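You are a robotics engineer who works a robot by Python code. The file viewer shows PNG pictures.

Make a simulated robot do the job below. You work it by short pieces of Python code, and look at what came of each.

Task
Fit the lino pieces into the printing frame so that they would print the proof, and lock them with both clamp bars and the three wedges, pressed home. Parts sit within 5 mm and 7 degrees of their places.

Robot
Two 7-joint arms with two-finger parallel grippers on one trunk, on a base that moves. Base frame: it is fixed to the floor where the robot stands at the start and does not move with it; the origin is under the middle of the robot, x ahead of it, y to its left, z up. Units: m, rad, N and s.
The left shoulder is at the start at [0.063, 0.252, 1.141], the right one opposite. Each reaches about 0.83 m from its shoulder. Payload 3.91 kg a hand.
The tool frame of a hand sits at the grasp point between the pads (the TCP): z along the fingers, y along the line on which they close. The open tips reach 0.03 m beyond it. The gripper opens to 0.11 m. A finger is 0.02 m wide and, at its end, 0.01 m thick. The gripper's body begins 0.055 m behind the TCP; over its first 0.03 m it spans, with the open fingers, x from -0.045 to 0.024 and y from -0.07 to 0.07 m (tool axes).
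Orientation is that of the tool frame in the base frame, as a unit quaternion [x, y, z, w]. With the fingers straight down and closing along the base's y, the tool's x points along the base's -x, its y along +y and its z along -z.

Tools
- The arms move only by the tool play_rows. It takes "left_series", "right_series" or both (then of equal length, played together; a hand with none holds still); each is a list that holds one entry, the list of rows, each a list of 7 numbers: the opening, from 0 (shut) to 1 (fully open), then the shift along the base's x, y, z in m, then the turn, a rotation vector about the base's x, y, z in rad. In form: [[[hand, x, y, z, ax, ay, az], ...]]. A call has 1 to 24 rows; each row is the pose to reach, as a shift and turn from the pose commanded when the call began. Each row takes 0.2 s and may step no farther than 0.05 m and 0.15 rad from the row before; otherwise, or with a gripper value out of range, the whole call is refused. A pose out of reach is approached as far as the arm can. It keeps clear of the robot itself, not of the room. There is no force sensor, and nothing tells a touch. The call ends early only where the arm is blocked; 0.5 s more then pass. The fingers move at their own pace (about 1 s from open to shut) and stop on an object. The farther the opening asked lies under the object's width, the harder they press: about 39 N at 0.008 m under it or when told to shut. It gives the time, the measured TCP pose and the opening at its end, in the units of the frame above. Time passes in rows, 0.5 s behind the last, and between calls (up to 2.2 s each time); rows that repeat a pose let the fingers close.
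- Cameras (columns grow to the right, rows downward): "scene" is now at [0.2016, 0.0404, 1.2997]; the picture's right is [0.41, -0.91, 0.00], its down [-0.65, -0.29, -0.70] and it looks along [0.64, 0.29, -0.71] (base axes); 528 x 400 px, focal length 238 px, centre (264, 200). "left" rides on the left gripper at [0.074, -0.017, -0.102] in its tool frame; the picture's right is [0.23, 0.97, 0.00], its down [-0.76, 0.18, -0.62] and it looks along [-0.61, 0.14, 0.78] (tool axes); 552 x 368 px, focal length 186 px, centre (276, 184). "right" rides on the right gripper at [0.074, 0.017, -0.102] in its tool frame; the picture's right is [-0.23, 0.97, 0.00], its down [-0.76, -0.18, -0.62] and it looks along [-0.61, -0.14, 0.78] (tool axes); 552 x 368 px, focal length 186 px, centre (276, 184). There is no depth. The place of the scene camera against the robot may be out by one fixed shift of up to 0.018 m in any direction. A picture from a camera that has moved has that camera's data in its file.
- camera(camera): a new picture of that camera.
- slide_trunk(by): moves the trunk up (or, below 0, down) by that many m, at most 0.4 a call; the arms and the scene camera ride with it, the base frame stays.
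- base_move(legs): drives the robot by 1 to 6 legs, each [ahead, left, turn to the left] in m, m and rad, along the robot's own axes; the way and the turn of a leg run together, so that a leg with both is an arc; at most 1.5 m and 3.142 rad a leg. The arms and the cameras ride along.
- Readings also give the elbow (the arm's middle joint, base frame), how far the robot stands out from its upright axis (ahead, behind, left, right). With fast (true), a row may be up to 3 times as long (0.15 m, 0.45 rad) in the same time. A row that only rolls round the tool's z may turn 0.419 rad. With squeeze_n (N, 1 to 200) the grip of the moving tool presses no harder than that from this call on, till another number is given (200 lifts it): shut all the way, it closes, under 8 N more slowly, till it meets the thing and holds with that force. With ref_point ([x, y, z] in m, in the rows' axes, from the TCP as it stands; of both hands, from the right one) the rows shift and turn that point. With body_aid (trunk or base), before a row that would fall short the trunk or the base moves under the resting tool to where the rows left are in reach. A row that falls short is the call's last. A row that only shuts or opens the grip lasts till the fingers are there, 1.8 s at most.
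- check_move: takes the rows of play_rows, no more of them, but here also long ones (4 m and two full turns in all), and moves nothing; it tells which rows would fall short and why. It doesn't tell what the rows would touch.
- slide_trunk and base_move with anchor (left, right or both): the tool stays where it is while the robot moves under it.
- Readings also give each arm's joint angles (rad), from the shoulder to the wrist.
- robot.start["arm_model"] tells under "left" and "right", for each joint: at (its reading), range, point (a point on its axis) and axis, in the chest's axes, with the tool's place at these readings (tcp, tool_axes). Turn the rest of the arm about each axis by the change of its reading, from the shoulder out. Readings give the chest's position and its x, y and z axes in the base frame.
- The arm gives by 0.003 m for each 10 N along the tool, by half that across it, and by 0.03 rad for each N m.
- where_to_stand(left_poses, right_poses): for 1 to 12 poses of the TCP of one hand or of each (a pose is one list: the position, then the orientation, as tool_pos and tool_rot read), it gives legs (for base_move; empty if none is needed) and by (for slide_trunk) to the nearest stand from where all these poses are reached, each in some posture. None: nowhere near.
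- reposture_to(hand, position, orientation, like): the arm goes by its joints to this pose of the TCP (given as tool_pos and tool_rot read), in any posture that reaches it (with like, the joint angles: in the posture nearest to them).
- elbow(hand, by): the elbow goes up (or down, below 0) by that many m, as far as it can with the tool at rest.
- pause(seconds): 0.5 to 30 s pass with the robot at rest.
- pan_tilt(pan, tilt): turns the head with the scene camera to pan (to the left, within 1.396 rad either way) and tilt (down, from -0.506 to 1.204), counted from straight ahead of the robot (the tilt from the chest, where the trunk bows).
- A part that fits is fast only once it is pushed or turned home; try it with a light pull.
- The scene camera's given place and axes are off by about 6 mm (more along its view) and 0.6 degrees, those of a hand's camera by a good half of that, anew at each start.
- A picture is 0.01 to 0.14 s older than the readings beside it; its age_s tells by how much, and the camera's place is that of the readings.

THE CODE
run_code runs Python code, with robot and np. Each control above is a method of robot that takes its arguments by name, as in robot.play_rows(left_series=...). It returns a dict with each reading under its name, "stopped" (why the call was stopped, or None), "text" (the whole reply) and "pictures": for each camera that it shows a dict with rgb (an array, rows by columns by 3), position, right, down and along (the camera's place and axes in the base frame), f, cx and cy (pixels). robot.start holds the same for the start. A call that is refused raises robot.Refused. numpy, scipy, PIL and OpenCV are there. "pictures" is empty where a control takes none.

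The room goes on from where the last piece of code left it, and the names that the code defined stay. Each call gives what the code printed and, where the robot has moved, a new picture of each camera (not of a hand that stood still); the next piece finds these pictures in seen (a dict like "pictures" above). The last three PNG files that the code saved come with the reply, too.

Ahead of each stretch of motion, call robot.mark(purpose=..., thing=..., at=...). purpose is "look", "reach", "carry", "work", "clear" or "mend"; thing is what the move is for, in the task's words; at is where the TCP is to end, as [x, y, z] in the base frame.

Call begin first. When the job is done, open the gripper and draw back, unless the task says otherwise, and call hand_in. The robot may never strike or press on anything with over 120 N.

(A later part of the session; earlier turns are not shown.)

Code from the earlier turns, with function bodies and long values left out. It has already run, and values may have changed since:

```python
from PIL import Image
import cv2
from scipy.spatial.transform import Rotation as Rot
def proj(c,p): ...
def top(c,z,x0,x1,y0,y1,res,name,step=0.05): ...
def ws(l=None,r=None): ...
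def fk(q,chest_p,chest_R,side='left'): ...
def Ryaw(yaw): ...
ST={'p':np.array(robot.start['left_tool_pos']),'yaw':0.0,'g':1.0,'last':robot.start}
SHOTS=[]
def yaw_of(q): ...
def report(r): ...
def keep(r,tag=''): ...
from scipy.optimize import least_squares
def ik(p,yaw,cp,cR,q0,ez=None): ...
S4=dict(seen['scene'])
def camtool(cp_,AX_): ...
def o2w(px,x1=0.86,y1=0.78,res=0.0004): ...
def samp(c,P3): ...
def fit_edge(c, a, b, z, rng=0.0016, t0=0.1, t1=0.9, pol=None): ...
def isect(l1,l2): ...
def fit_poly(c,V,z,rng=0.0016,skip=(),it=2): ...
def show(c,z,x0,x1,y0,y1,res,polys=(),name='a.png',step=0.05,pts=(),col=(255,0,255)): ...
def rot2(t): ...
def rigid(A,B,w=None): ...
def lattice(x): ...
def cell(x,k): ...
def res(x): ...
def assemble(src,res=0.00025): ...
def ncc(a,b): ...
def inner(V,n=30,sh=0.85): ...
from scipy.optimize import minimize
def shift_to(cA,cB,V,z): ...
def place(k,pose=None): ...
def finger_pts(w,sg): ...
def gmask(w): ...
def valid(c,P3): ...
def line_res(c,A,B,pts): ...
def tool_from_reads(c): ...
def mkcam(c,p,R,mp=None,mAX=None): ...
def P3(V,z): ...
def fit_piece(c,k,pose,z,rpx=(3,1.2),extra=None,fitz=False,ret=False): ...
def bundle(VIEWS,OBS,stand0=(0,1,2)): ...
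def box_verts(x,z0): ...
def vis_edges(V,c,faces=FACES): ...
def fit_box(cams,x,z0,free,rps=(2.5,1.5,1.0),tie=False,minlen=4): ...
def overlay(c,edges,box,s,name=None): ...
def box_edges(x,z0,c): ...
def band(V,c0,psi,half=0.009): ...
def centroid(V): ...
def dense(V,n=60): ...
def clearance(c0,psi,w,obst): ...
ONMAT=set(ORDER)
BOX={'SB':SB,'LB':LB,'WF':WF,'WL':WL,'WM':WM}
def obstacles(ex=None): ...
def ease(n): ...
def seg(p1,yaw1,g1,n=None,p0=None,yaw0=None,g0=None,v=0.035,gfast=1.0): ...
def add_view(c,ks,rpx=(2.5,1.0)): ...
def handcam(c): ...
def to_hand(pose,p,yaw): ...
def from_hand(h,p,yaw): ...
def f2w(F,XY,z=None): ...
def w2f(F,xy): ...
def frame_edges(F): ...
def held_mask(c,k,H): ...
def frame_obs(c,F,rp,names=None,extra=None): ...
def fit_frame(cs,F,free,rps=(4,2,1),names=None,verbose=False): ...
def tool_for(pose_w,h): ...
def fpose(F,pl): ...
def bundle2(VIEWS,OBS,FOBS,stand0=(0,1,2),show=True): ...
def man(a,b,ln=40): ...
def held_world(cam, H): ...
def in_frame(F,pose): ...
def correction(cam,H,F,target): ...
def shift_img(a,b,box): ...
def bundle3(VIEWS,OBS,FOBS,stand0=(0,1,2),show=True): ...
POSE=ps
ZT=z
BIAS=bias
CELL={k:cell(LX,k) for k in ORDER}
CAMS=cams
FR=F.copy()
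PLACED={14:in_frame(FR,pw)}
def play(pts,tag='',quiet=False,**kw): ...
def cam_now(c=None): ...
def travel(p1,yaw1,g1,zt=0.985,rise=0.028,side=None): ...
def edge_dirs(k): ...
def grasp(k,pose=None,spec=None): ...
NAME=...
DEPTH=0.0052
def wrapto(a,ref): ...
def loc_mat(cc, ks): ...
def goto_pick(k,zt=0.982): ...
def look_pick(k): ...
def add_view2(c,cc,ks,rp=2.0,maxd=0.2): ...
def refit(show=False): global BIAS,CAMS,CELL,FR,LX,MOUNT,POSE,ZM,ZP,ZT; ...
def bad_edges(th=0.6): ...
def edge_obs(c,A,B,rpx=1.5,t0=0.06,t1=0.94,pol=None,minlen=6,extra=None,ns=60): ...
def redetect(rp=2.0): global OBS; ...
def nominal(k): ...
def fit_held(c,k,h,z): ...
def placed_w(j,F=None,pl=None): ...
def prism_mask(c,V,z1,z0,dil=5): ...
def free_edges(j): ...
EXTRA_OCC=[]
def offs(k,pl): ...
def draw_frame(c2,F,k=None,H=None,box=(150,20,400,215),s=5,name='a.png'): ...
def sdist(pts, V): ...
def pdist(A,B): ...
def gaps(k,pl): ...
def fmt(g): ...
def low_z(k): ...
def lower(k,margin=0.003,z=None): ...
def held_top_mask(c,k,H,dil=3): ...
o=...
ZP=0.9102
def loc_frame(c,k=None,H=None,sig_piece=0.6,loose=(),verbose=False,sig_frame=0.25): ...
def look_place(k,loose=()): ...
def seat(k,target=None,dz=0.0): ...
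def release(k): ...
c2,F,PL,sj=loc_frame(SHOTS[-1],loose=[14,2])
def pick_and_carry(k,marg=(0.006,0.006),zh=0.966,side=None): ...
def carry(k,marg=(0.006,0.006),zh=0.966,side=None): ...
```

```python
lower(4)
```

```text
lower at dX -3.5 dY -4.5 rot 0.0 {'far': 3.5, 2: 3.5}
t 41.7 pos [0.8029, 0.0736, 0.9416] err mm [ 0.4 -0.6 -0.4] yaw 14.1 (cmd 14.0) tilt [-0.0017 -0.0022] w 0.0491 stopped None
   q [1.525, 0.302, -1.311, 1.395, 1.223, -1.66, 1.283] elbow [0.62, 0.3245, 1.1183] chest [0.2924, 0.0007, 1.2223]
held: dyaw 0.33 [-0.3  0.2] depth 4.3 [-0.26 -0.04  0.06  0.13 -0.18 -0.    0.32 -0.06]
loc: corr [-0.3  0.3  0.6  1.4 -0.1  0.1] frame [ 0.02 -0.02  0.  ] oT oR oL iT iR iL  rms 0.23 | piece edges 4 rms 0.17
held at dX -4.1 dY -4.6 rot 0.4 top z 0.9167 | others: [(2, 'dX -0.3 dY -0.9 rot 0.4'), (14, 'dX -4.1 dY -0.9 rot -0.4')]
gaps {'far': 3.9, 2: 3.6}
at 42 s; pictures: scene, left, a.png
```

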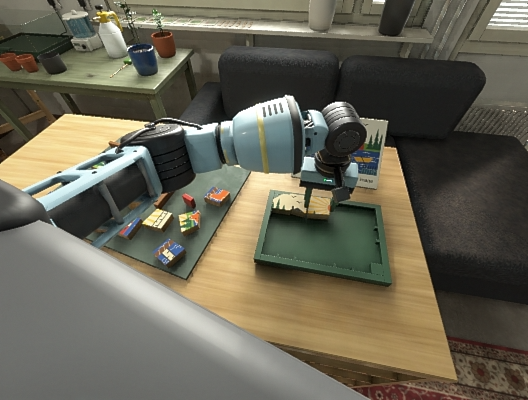

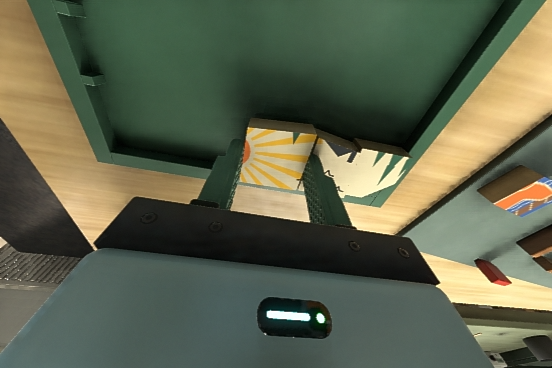

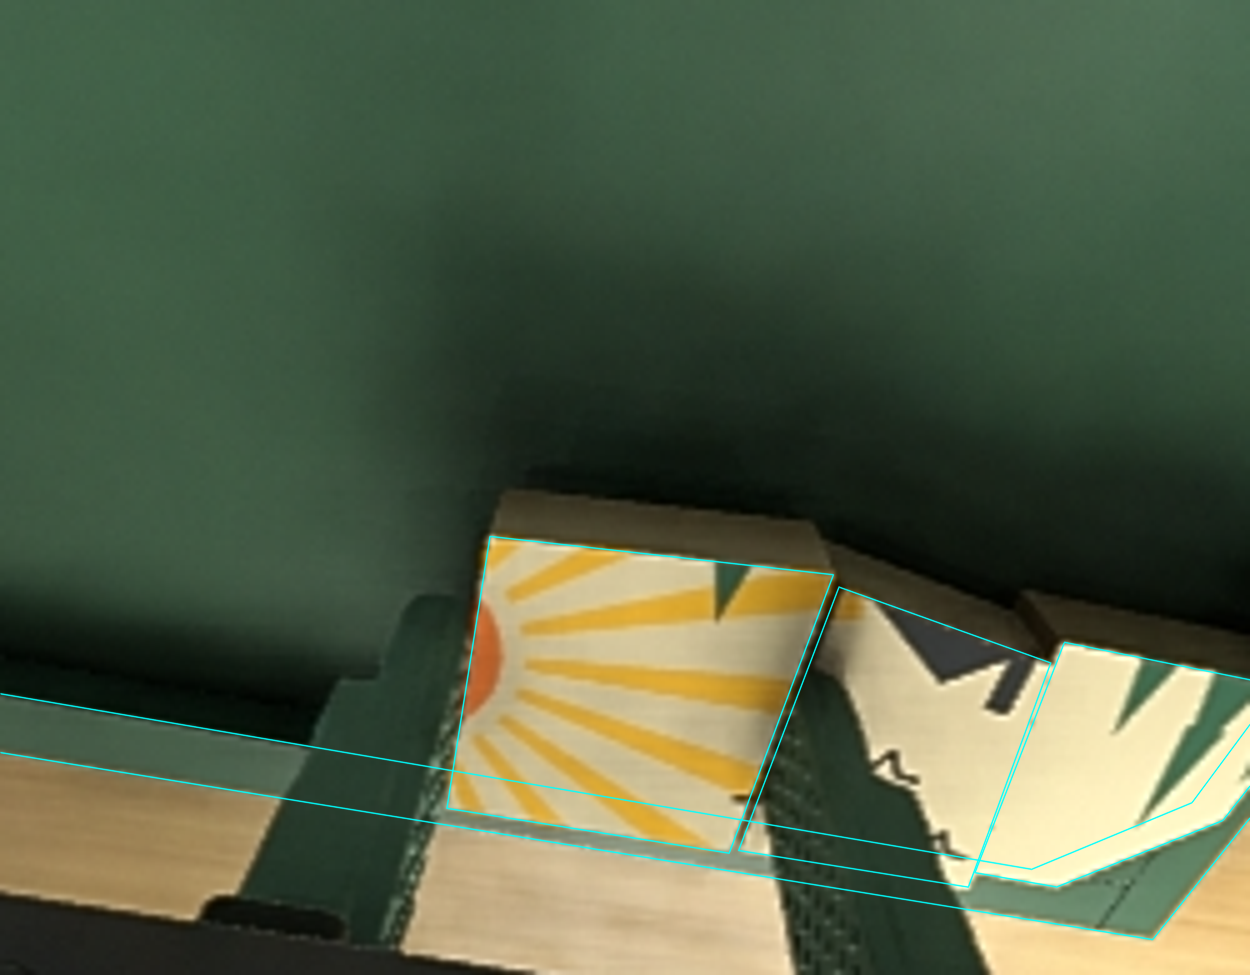

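```python
seat(4,dz=-0.0007); release(4)
```

```text
slide [2.7 3.9] -0.42 gaps there {'far': 0.5, 2: 0.3}
held: dyaw 0.03 [ 0.1 -0. ] depth 3.9 [-0.6  -0.08  0.15  0.15 -0.31 -0.01  0.44 -0.01]
loc: corr [-0.1  0.5  0.3  1.3 -0.5 -0. ] frame [ 0.01 -0.03  0.01] oT oR oL iT iR iL  rms 0.20 | piece edges 4 rms 0.18
held at dX -0.0 dY -1.5 rot 0.0 top z 0.9163 | others: [(2, 'dX -0.2 dY -0.9 rot 0.3'), (14, 'dX -4.1 dY -0.7 rot -0.3')]
gaps {'far': 0.0, 2: 0.4}
loc: corr [ 0.4  0.4  0.1  0.9 -0.4 -0.2] frame [-0.03 -0.02  0.01] oT oR oL iT iR iL  rms 0.20 | piece edges 7 rms 0.17
released [(2, 'dX -0.2 dY -1.0 rot 1.2'), (4, 'dX -0.0 dY -1.7 rot -0.0'), (14, 'dX -4.3 dY 0.4 rot -0.4')] top z 0.9101 [-0.09  0.01 -0.03  0.08 -0.08  0.03  0.2  -0.14] gaps {'far': 0.0, 2: 0.2}
at 43 s; pictures: scene, left, a.png, b.png
```

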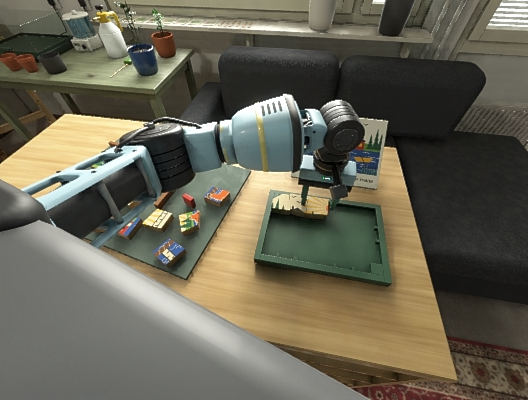

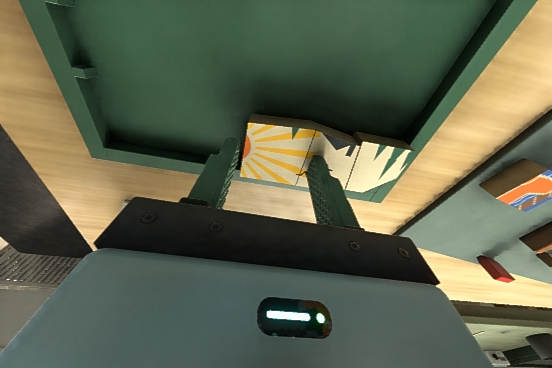

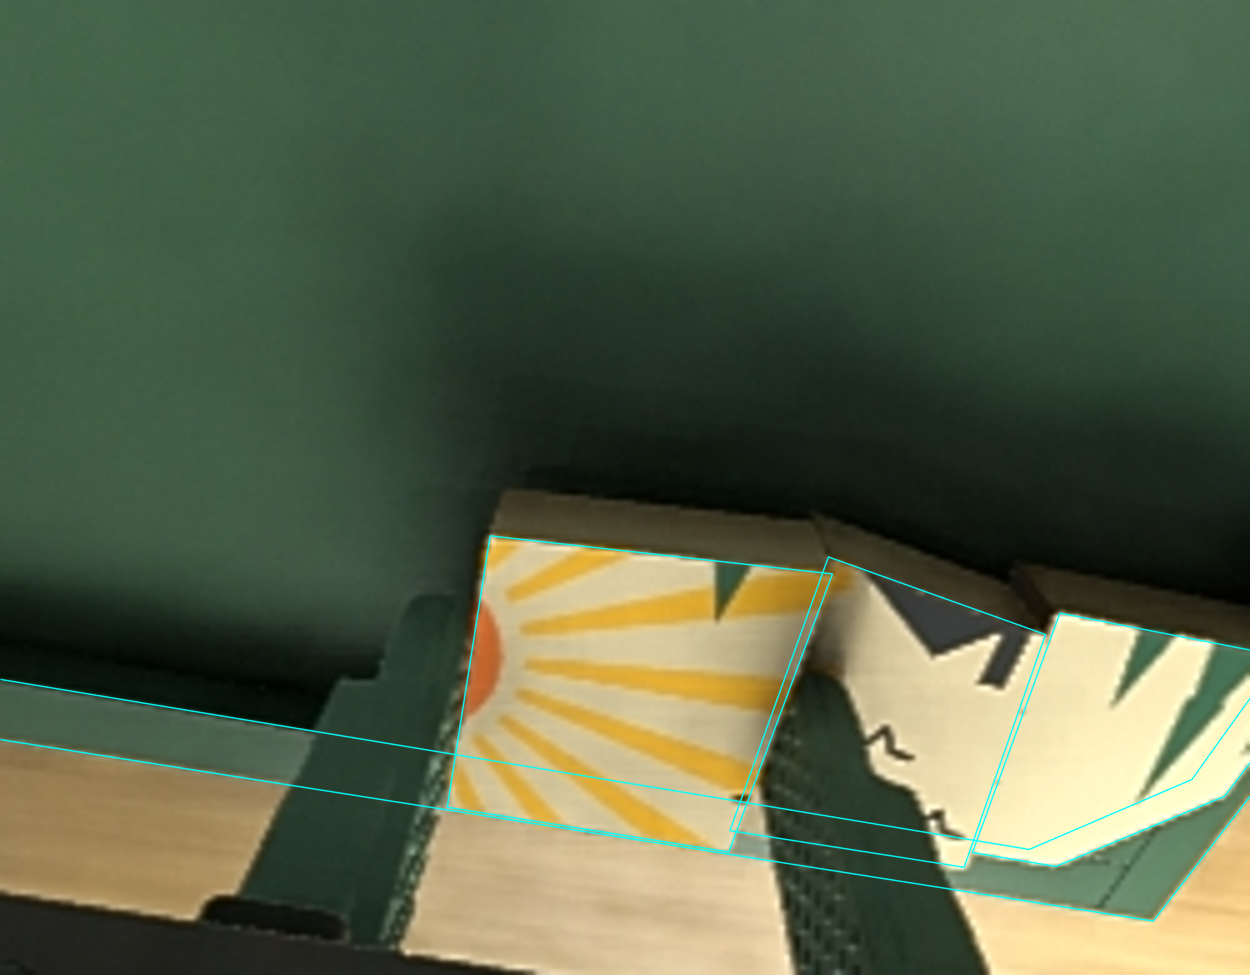

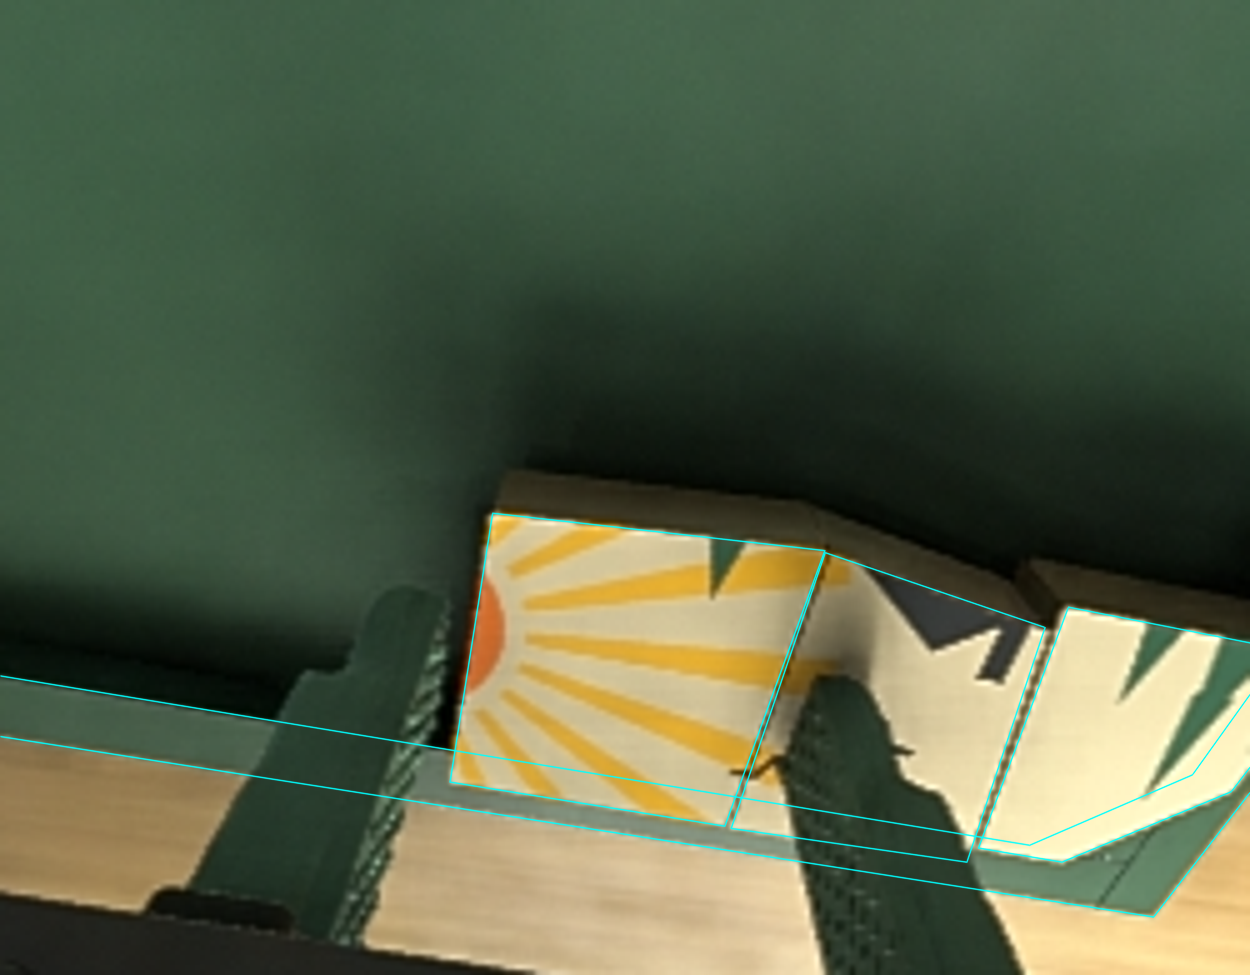

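```python
def ftop(c2,F,z=None,X=(-0.18,0.02),Y=(-0.27,0.02),res=0.00025):
    z=ZP if z is None else z
    Xs,Ys=np.meshgrid(np.arange(X[1],X[0],-res)-res/2,np.arange(Y[1],Y[0],-res)-res/2,indexing='ij')
    uv=proj(c2,f2w(F,np.stack([Xs,Ys],-1),z)).astype(np.float32)
    return cv2.remap(c2['rgb'],uv[...,0]-0.5,uv[...,1]-0.5,cv2.INTER_CUBIC)
def fgrid(im,X,Y,res,step=0.01):
    im=im.copy()
    for x in np.arange(np.ceil(X[0]/step)*step,X[1],step):
        for y in np.arange(np.ceil(Y[0]/step)*step,Y[1],step):
            cv2.circle(im,(int(round((Y[1]-y)/res-.5)),int(round((X[1]-x)/res-.5))),1,(255,0,255),-1)
    return im
ims=[]
sv=dict(PLACED); H=ST['H']
for c in SHOTS[-3:]:
    if c['tag'].startswith('rel'): c2,F,_,_=loc_frame(c,sig_piece=2)
    else:
        PLACED.pop(4); c2,F,_,_=loc_frame(c,4,H,sig_piece=2); PLACED.update(sv)
    print(c['tag'],c2['TP']); ims.append(fgrid(ftop(c2,F,X=(-0.06,0.005),Y=(-0.145,0.005),res=0.000125),(-0.06,0.005),(-0.145,0.005),0.000125))
Image.fromarray(np.vstack(ims)).save('a.png')
```

```text
loc: corr [-0.4  0.3  0.6  1.5 -0.3  0.3] frame [ 0.02 -0.02 -0.01] oT oR oL iT iR iL  rms 0.22 | piece edges 4 rms 0.14
low4 [0.80221686 0.07376386 0.94235536]
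loc: corr [-0.2  0.5  0.3  1.3 -0.5  0.1] frame [ 0.01 -0.03 -0.  ] oT oR oL iT iR iL  rms 0.19 | piece edges 4 rms 0.13
seat4 [0.80530975 0.07769031 0.94244327]
loc: corr [ 0.3  0.4  0.2  0.9 -0.7  0. ] frame [-0.02 -0.03 -0.01] oT oR oL iT iR iL  rms 0.19 | piece edges 7 rms 0.16
rel4 [0.80603243 0.07814077 0.94240315]
at 43 s; pictures: a.png
```

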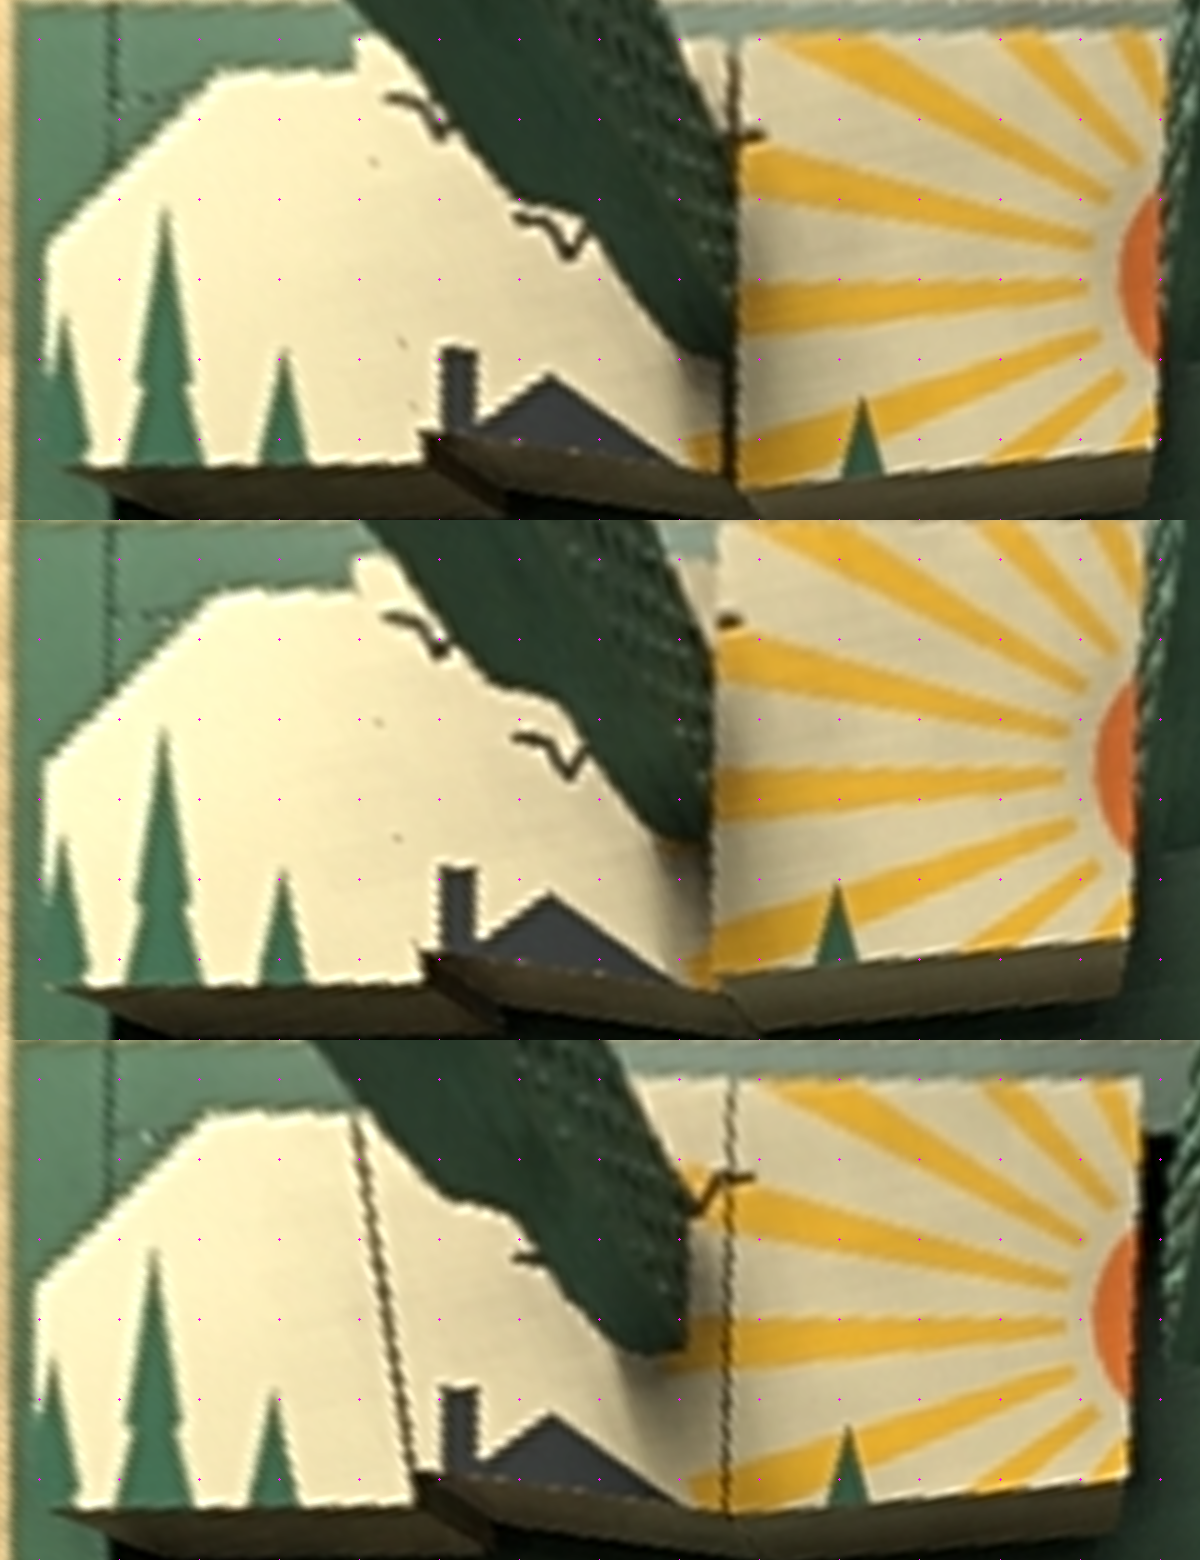

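```python
goto_pick(6)
```

```text
t 46.5 pos [0.6335, 0.5145, 0.9619] err mm [-0.4 -1.8  1.9] yaw 77.5 (cmd 77.4) tilt [0. 0.] w 0.0584 stopped None
   q [1.175, 1.576, -1.084, 1.904, 1.506, -1.379, 1.688] elbow [0.3407, 0.5875, 1.2133] chest [0.2924, 0.0008, 1.2224]
view corr [ 1.2 -0.4 -0.7  0.8  1.2  1.9]
piece moved 0.01 [0.01 0.1 ] [-0.02 -0.09 -0.06 -0.12 -0.14  0.04 -0.03 -0.1 ]
clear [(20.8, 3), (14.6, 10)] w 0.0491 corr [-0.1  4. ]
at 47 s; pictures: scene, left, a.png
```

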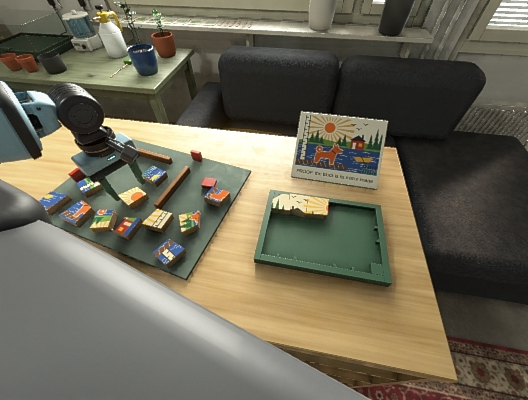

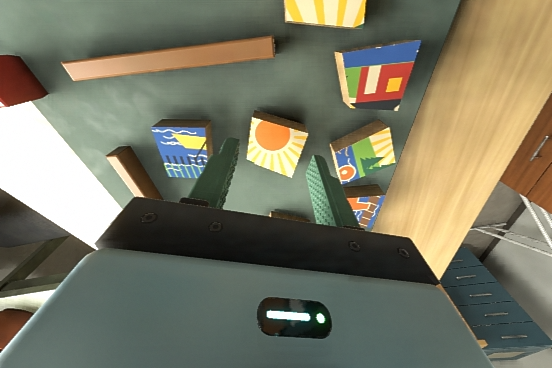

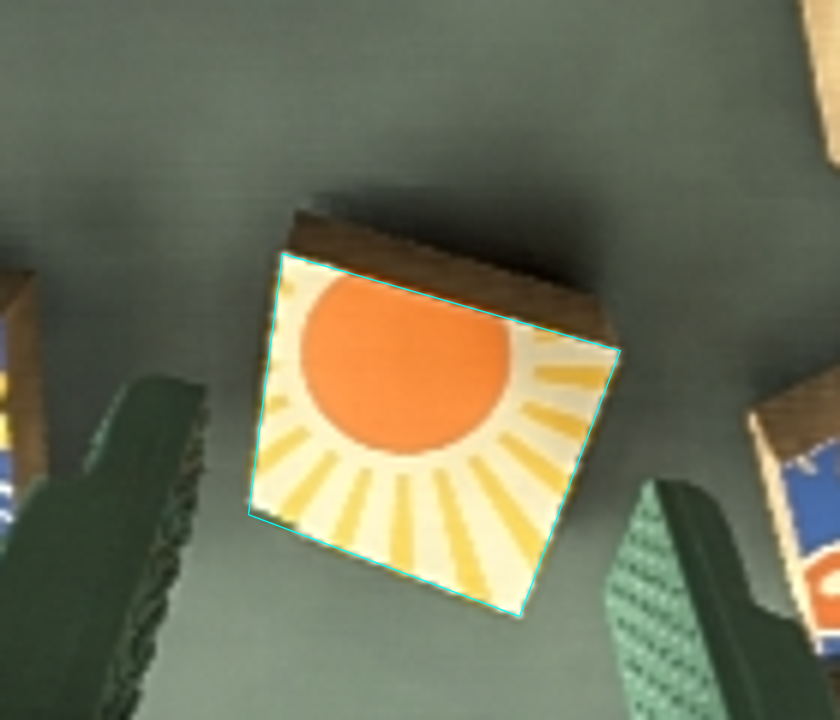

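```python
Sn=seen['scene']
a=np.array(Image.fromarray(S4['rgb']).crop((120,135,260,280)).resize((840,870),Image.LANCZOS)); b=np.array(Image.fromarray(Sn['rgb']).crop((120,135,260,280)).resize((840,870),Image.LANCZOS))
Image.fromarray(np.hstack([a,b])).save('a.png')
top(Sn,0.90,0.52,0.88,0.24,0.56,0.0004,'b.png')
print(ST['last']['text'])
```

```text
time: 46.5
left_tool_pos: [0.6335, 0.5145, 0.9619]
left_tool_rot: [-0.626, 0.78, 0.0, 0.0]
left_grip_width: 0.0584
left_joint angles: [1.175, 1.576, -1.084, 1.904, 1.506, -1.379, 1.688]
left_elbow: [0.3407, 0.5875, 1.2133]
right_tool_pos: [0.7003, -0.3456, 1.2656]
right_tool_rot: [0.001, 1.0, 0.001, 0.0]
right_grip_width: 0.1102
right_joint angles: [-0.066, 2.353, 0.599, 1.709, 2.297, -1.56, 0.513]
right_elbow: [0.4223, -0.4755, 1.4385]
left joints allow a turn about the tool's z of: [4.538, -1.222]
trunk travel left (down, up): [-0.472, 0.043]
robot x, y, heading: [0.2776, -0.0024, 0.003]
stands out: [0.476, 0.28, 0.646, 0.557]
chest position: [0.2924, 0.0008, 1.2224]
chest axes: [[0.9568, 0.0, -0.2907], [0.0, 1.0, -0.0001], [0.2907, 0.0, 0.9568]]
head pan, tilt: [0.45, 0.881]
at 47 s; pictures: a.png, b.png
```

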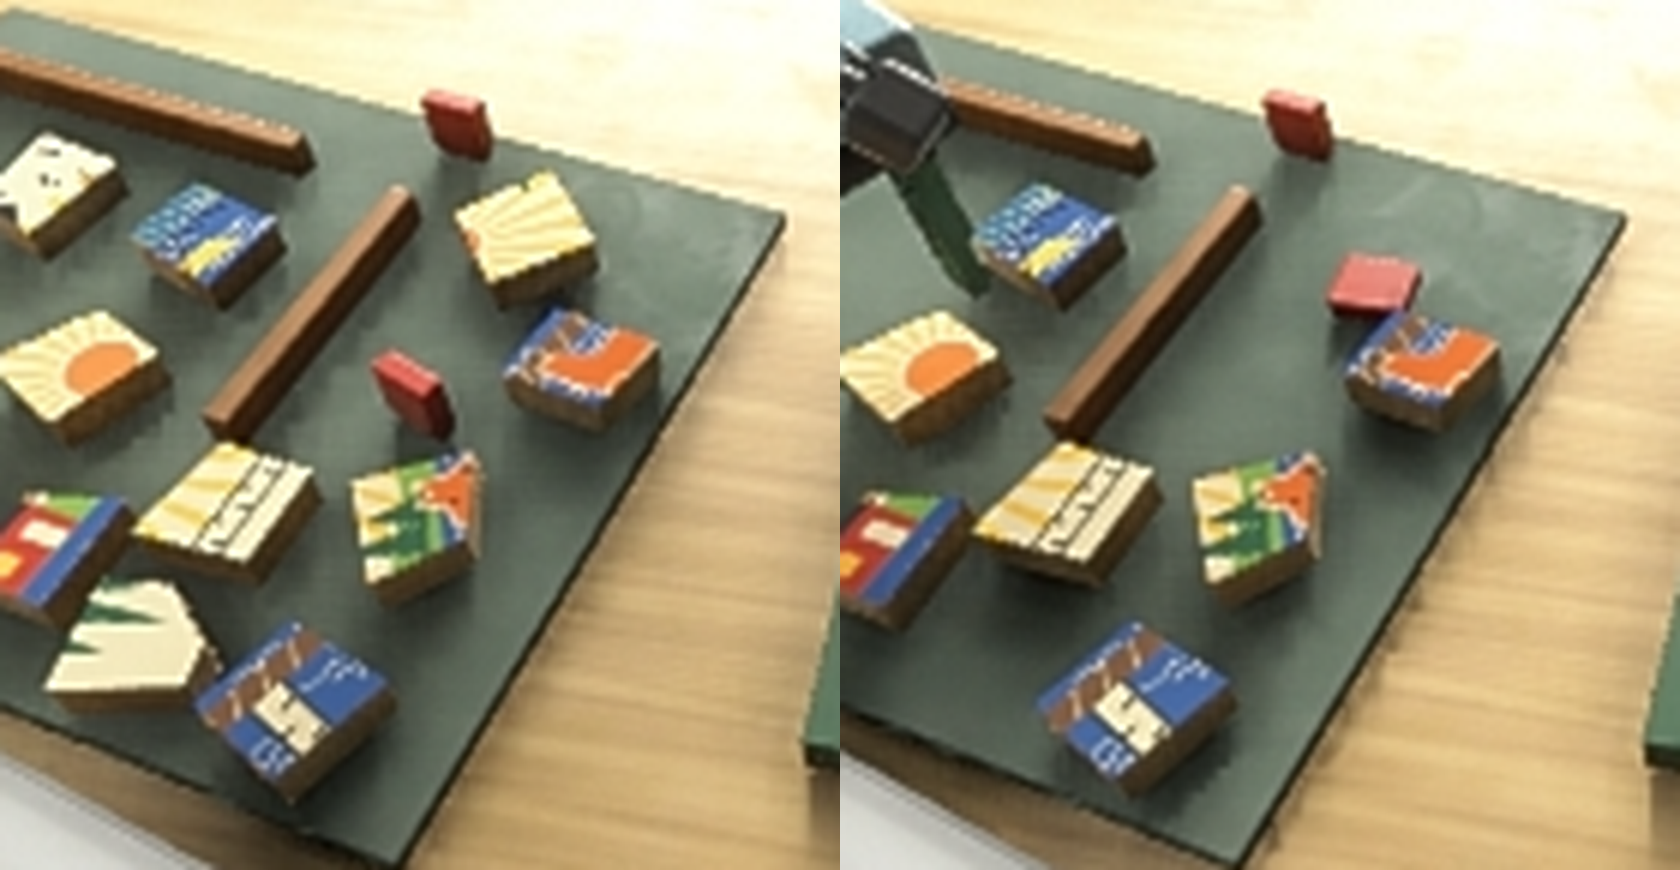

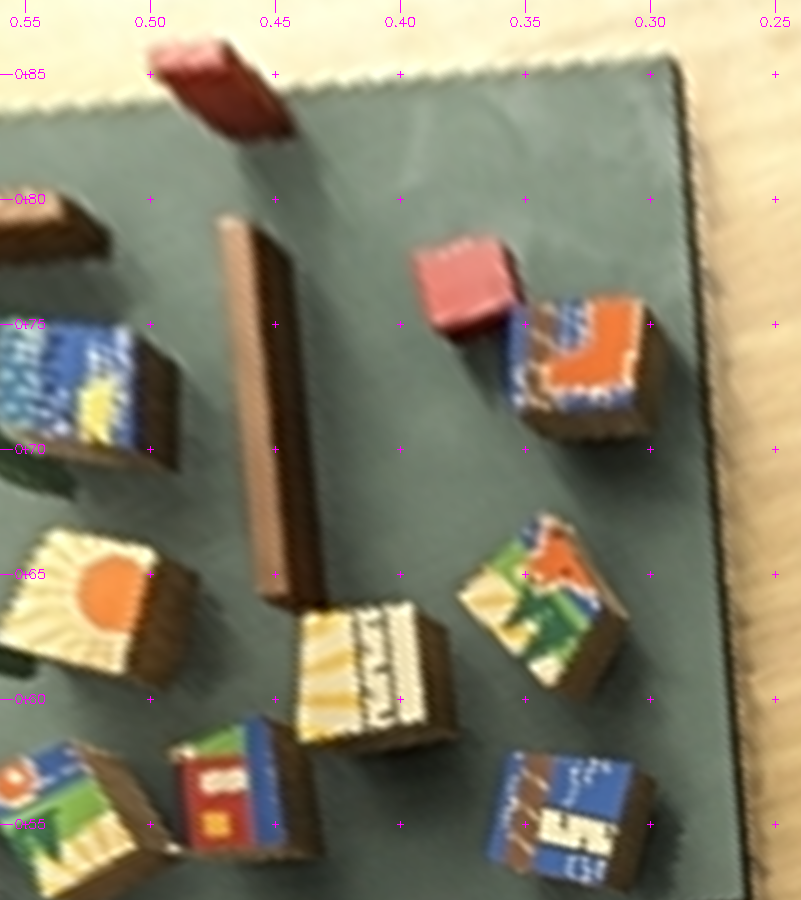

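```python
BOX['WM']=np.array([0.765,0.372,np.radians(10),0.033,0.030,0.030,0.0105,0])
def travel(p1,yaw1,g1,zt=1.015,rise=0.032,side=None,v=0.040):
    zt=max(zt,1.015)
    p0=ST['p'].copy(); y0=ST['yaw']; g0=ST['g']; p1=np.array(p1,float)
    rows=[[g0,p0[0],p0[1],p0[2]+rise*0.35,y0],[g0,p0[0],p0[1],p0[2]+rise,y0]]
    D=np.linalg.norm(p1[:2]-p0[:2]); need=max(D/v,abs(yaw1-y0)/0.146,2.0)
    m=max(0,int(np.ceil(need-2.7))); w=np.array([0.3,0.7]+[1]*m+[0.85,0.55,0.25,0.05]); s=np.cumsum(w)/w.sum(); n=len(s)
    z0=p0[2]+rise; dn={n-4:0.08,n-3:0.35,n-2:0.75,n-1:1.0}
    for i,si in enumerate(s):
        a=min(1,(i+1)/3.0); zz=z0+(zt-z0)*(1-(1-a)**2); zz=zz+(p1[2]-zz)*dn.get(i,0)
        xy=p0[:2]+(p1[:2]-p0[:2])*si
        if side is not None: xy=xy+np.array(side)*np.sin(np.pi*si)
        rows.append([g0+(g1-g0)*min(1,si*1.5),*xy,zz,y0+(yaw1-y0)*si])
    return rows
add_view2(SHOTS[-1],ST['pick']['cc'],ONMAT)
pick_and_carry(6)
```

```text
closed w 0.0481 expected 0.0491 in hand: dyaw 0.26 [0.2 0. ] depth 5.0 [-0.05  0.32 -0.07 -0.15 -0.    0.18  0.11 -0.81]
t 53.9 pos [0.8142, 0.0237, 0.9674] err mm [-1.5 -0.9  1.4] yaw -74.3 (cmd -74.2) tilt [0. 0.] w 0.0481 stopped None
   q [1.642, 0.161, -1.395, 1.239, 1.316, -1.627, -0.244] elbow [0.6394, 0.2777, 1.1468] chest [0.2925, 0.0008, 1.2221]
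held: dyaw 0.73 [-1.3 -0.5] depth 7.3 [-0.23 -0.18  1.05  1.1  -0.53 -0.55  0.09  0.83]
loc: corr [0.4 0.9 0.6 0.4 0.1 0.8] frame [-0.02 -0.05 -0.1 ] oT oR oB iR iB  rms 0.31 | piece edges 5 rms 0.05
held at dX -6.7 dY -6.5 rot 0.7 top z 0.9453 | others: [(2, 'dX 0.1 dY -0.9 rot 0.2'), (4, 'dX -0.2 dY -1.9 rot -0.2')]
at 54 s; pictures: scene, left, a.png
```

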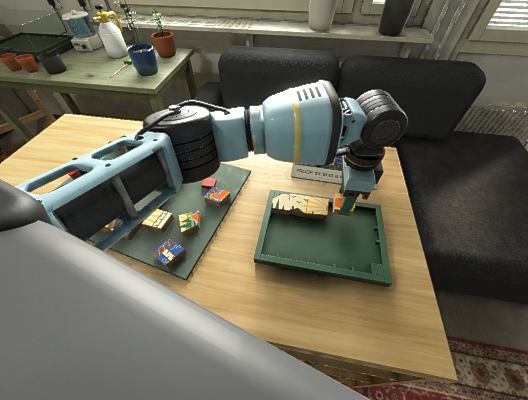

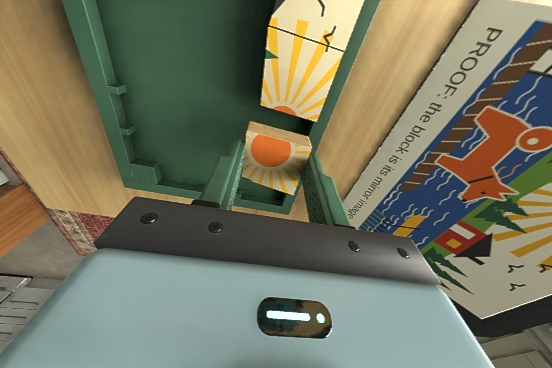

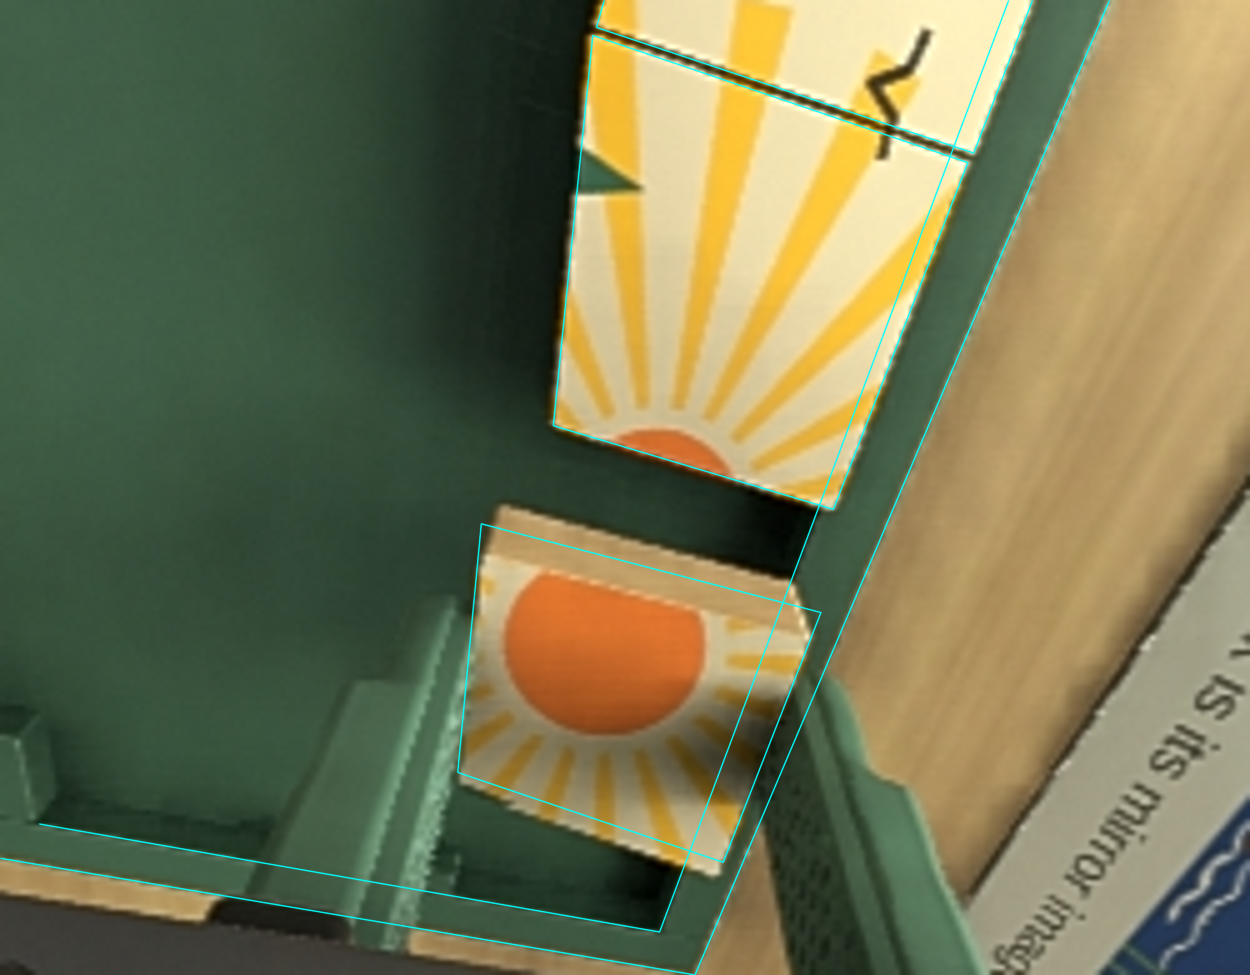

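```python
ca,cb=SHOTS[-2],SHOTS[-1]
pk=ST['pick']; h0=to_hand(pk['pose'],np.r_[pk['g'],0],pk['psi']); Ha,o=fit_held(ca,6,h0,-0.025)
V=P3(place(6,Ha[0]),Ha[1]); ed=[(V[i-1],V[i]) for i in range(4)]
Image.fromarray(np.hstack([overlay(handcam(ca),ed,(225,110,335,205),7),overlay(handcam(cb),ed,(225,110,335,205),7)])).save('a.png')
```

```text
at 54 s; pictures: a.png
```

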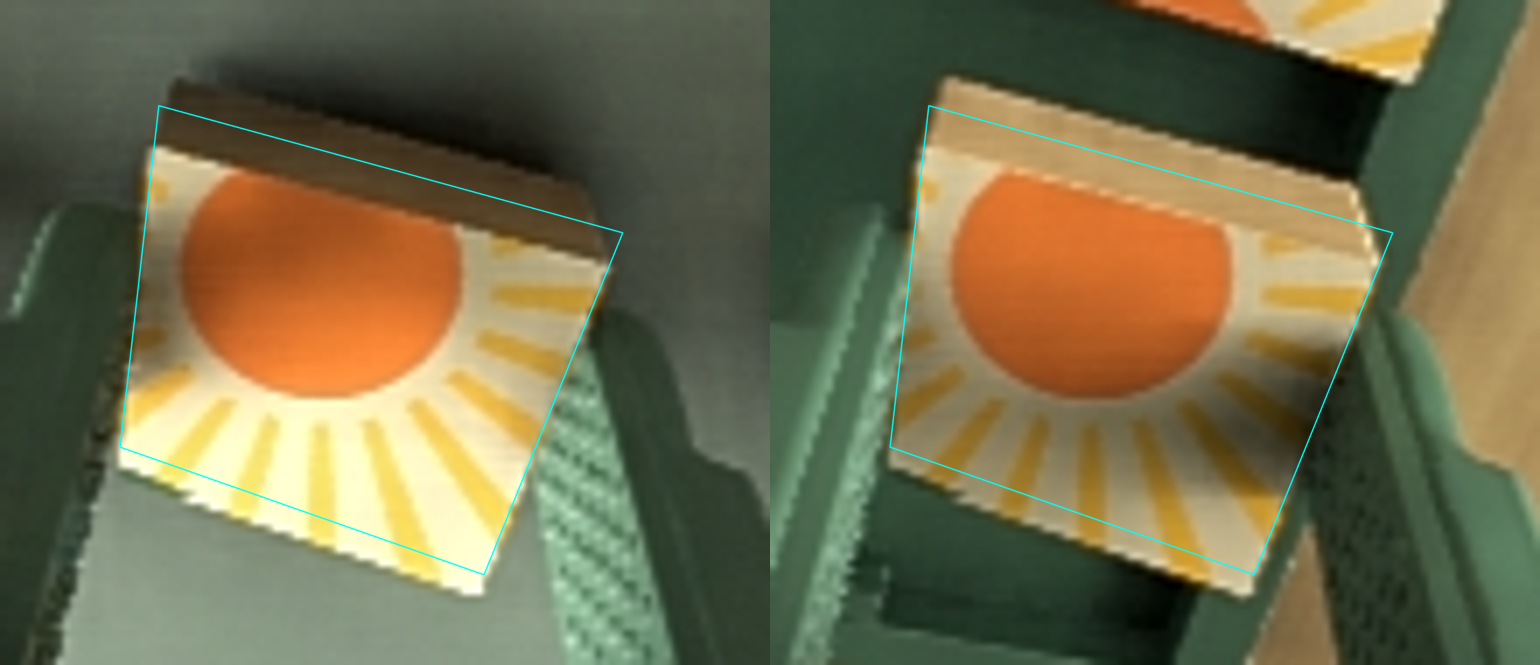

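```python
for c in SHOTS[-4:]:
    p,R=tool_from_reads(c); print(c['tag'],np.round((p-c['cp'])*1000,1),np.round((R*Ryaw(c['cyaw']).inv()).as_rotvec()*1000,1))
TEMPL={}
def make_templ(k,cc,pose,z):
    V=CELL[k]; lo=V.min(0);hi=V.max(0)
    X,Y=np.meshgrid(np.arange(lo[0],hi[0],0.0007),np.arange(lo[1],hi[1],0.0007),indexing='ij'); pts=np.stack([X,Y],-1)
    m=(sdist(pts.reshape(-1,2),V)<-0.0012).reshape(X.shape)
    W=pts@rot2(pose[0]).T+pose[1]; P_=np.concatenate([W,np.full(X.shape+(1,),z)],-1)
    m&=valid(cc,P_); TEMPL[k]=dict(pts=pts,m=m,f=feat(cc,P_,m))
def feat(c,P_,m):
    uv=proj(c,P_).astype(np.float32); im=cv2.remap(c['rgb'],uv[...,0]-0.5,uv[...,1]-0.5,cv2.INTER_LINEAR).astype(np.float32)
    lg=np.log(im+15); mf=m.astype(np.float32)
    lo=cv2.GaussianBlur(lg*mf[...,None],(0,0),4)/(cv2.GaussianBlur(mf,(0,0),4)[...,None]+1e-6)
    return (lg-lo)*mf[...,None]
def tex_score(c,k,pose,z,occ=None):
    T=TEMPL[k]; W=T['pts']@rot2(pose[0]).T+pose[1]; P_=np.concatenate([W,np.full(W.shape[:2]+(1,),z)],-1)
    m=T['m']
    if occ is not None:
        uv=proj(c,P_); m=m&valid(c,P_)&(occ[np.clip(uv[...,1].astype(int),0,367),np.clip(uv[...,0].astype(int),0,551)]==0)
        if m.sum()<300: return 0
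    f=feat(c,P_,m); g=T['f']*m[...,None]; return (f*g).sum()/np.sqrt((f*f).sum()*(g*g).sum()+1e-9)
def tex_fit(c,k,pose,z,rng=5,occ=None,step=1.5):
    m=centroid(CELL[k]); c0=rot2(pose[0])@m+pose[1]
    def mk(d): t=pose[0]+d[2]*0.03; return (t,c0+d[:2]*1e-3-rot2(t)@m)
    f=lambda d:-tex_score(c,k,mk(np.array(d,float)),z,occ)
    g=min((f([i,j,0]),i,j) for i in np.arange(-rng,rng+.1,step) for j in np.arange(-rng,rng+.1,step)); x0=np.array([g[1],g[2],0.])
    s=minimize(f,x0,method='Nelder-Mead',options=dict(xatol=0.03,fatol=1e-4,initial_simplex=x0+np.vstack([np.zeros(3),np.eye(3)*0.7])))
    return mk(s.x),-s.fun
def fit_held(c,k,h,z):
    hc=handcam(c); hc['mask']=cv2.erode(gmask(c['w']-0.001),np.ones((5,5),np.uint8))
    h1,q=tex_fit(hc,k,h,z,rng=6)
    o=fit_piece(hc,k,h1,z,rpx=(1.5,1.0,1.0),fitz=True,ret=True)
    h2,q2=tex_fit(hc,k,o[0],o[1],rng=0)
    dd=np.abs(place(k,h2)-place(k,o[0])).max()
    if dd>0.0008 or q2<0.6: print('  NOTE texture vs edges differ: %.1f mm, ncc %.2f'%(dd*1000,q2))
    return (o[0],o[1]),o
def look_pick(k):
    cc,dx=loc_mat(cam_now(),ONMAT); print('view corr',np.round(dx,1))
    o=fit_piece(cc,k,POSE[k],ZT,rpx=(2,1.2),ret=True); print('piece moved',round(np.degrees(o[0][0]-POSE[k][0]),2),np.round((place(k,o[0]).mean(0)-place(k).mean(0))*1000,2),np.round(o[3],2))
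    g,w,psi,rel=grasp(k,o[0]); psi=wrapto(psi,ST['yaw'])
    print('clear',[(float(a),b) for a,b in clearance(g,psi,w+0.010,obstacles(k))],'w',round(w,4),'corr',np.round((g-cc['TP'][:2])*1000,1))
    ST['pick']=dict(k=k,cc=cc,pose=o[0],g=g,w=w,psi=psi); make_templ(k,cc,o[0],ZT)
    V=P3(place(k,o[0]),ZT); overlay(cc,[(V[i-1],V[i]) for i in range(len(V))],(205,75,345,195),6,'a.png')
make_templ(6,pk['cc'],pk['pose'],ZT)
for c in SHOTS:
    if c['tag']=='hover2': cc,_=loc_mat(cam_now(c),ONMAT|{2,4,6}); make_templ(2,cc,fit_piece(cc,2,POSE[2],ZT,rpx=(2,1.2)),ZT)
    if c['tag']=='hover4': cc,_=loc_mat(cam_now(c),ONMAT|{4,6}); make_templ(4,cc,fit_piece(cc,4,POSE[4],ZT,rpx=(2,1.2)),ZT)
make_templ(14,CAMS[5],POSE[14],ZT)
ST['H']=(h0,-0.025); look_place(6)
```

```text
hover6 [-1.1 -2.5  2.1] [1.5 0.9 1.1]
at6 [ 0.6 -2.3  0.1] [ 2.1  2.7 -2.4]
closed6 [ 0.4 -2.6  0.1] [ 1.2  2.  -2.6]
over6 [-0.3 -0.6  1.4] [-0.3 -0.  -1.9]
held: dyaw 1.21 [4.9 0.3] depth 4.5 [ 0.22 -0.21  0.02 -0.07  0.07 -0.02 -0.37  0.28]
loc: corr [0.4 0.8 0.6 0.6 0.1 0.8] frame [-0.02 -0.05 -0.09] oT oR oB iR iB  rms 0.32 | piece edges 5 rms 0.03
held at dX -5.9 dY -12.4 rot 0.9 top z 0.9424 | others: [(2, 'dX 0.2 dY -0.9 rot -0.1'), (4, 'dX -0.2 dY -2.0 rot -0.1')]
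at 54 s; pictures: a.png
```

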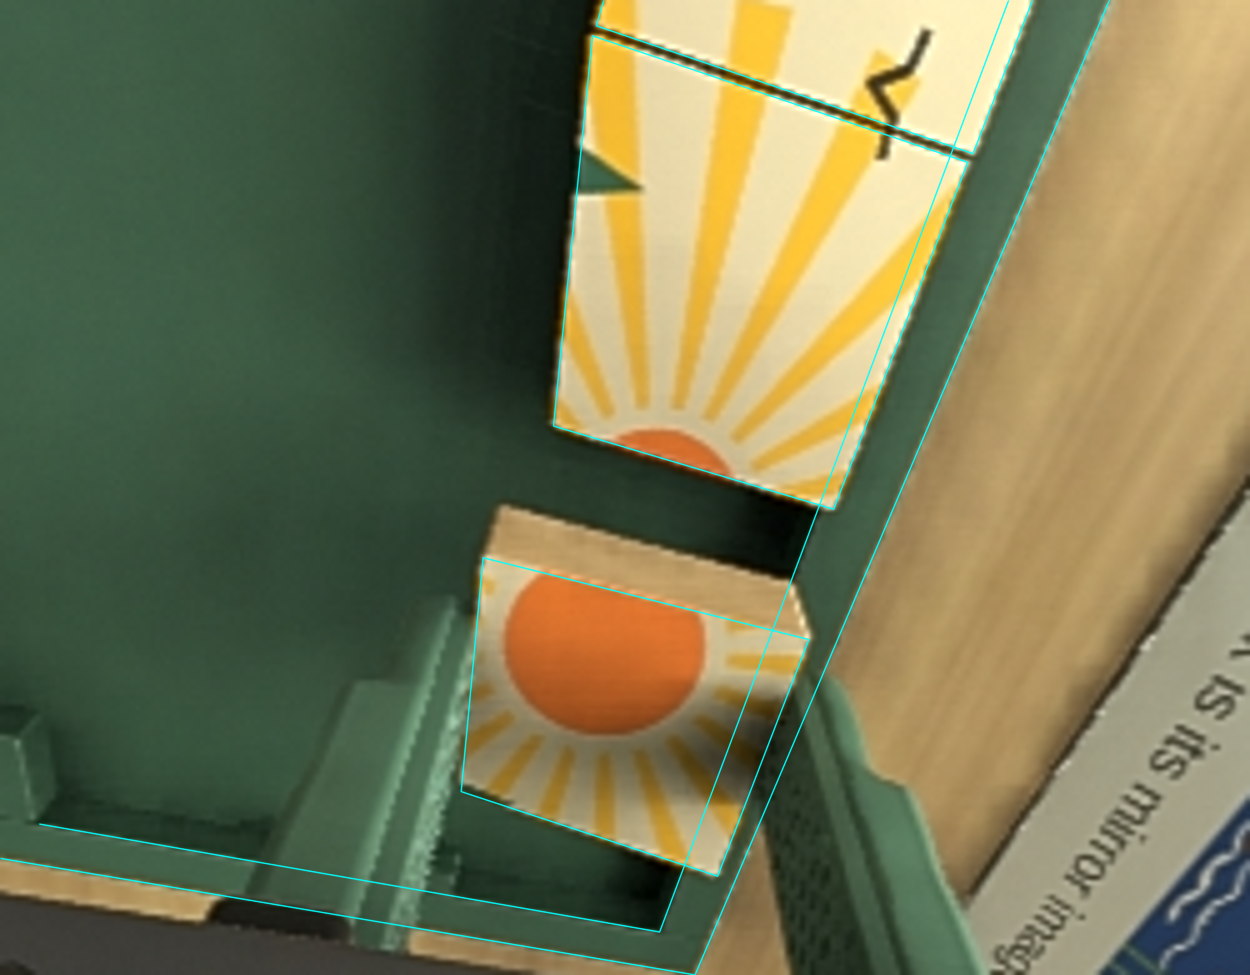

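```python
lower(6)
```

```text
lower at dX -3.5 dY -5.0 rot 0.0 {'far': 3.5, 4: 3.1}
t 55.1 pos [0.8178, 0.0323, 0.9349] err mm [ 1.5 -0.4 -1.6] yaw -75.3 (cmd -75.2) tilt [0. 0.] w 0.0481 stopped None
   q [1.595, 0.175, -1.412, 1.222, 1.283, -1.581, -0.286] elbow [0.6351, 0.2807, 1.1328] chest [0.2926, 0.0007, 1.2221]
held: dyaw -0.62 [-0.7 -0.3] depth 5.4 [ 0.01  0.08 -0.14 -0.    0.7  -0.13 -0.08 -0.  ]
loc: corr [0.1 1.2 1.  0.2 0.3 0.2] frame [-0.01 -0.06 -0.03] oT oB iB  rms 0.46 | piece edges 5 rms 0.04
held at dX -1.7 dY -4.0 rot -0.7 top z 0.9119 | others: [(2, 'dX 0.2 dY -0.8 rot -0.1'), (4, 'dX -0.1 dY -2.3 rot -0.0')]
gaps {'far': 1.5, 4: 1.5}
at 55 s; pictures: scene, left, a.png
```

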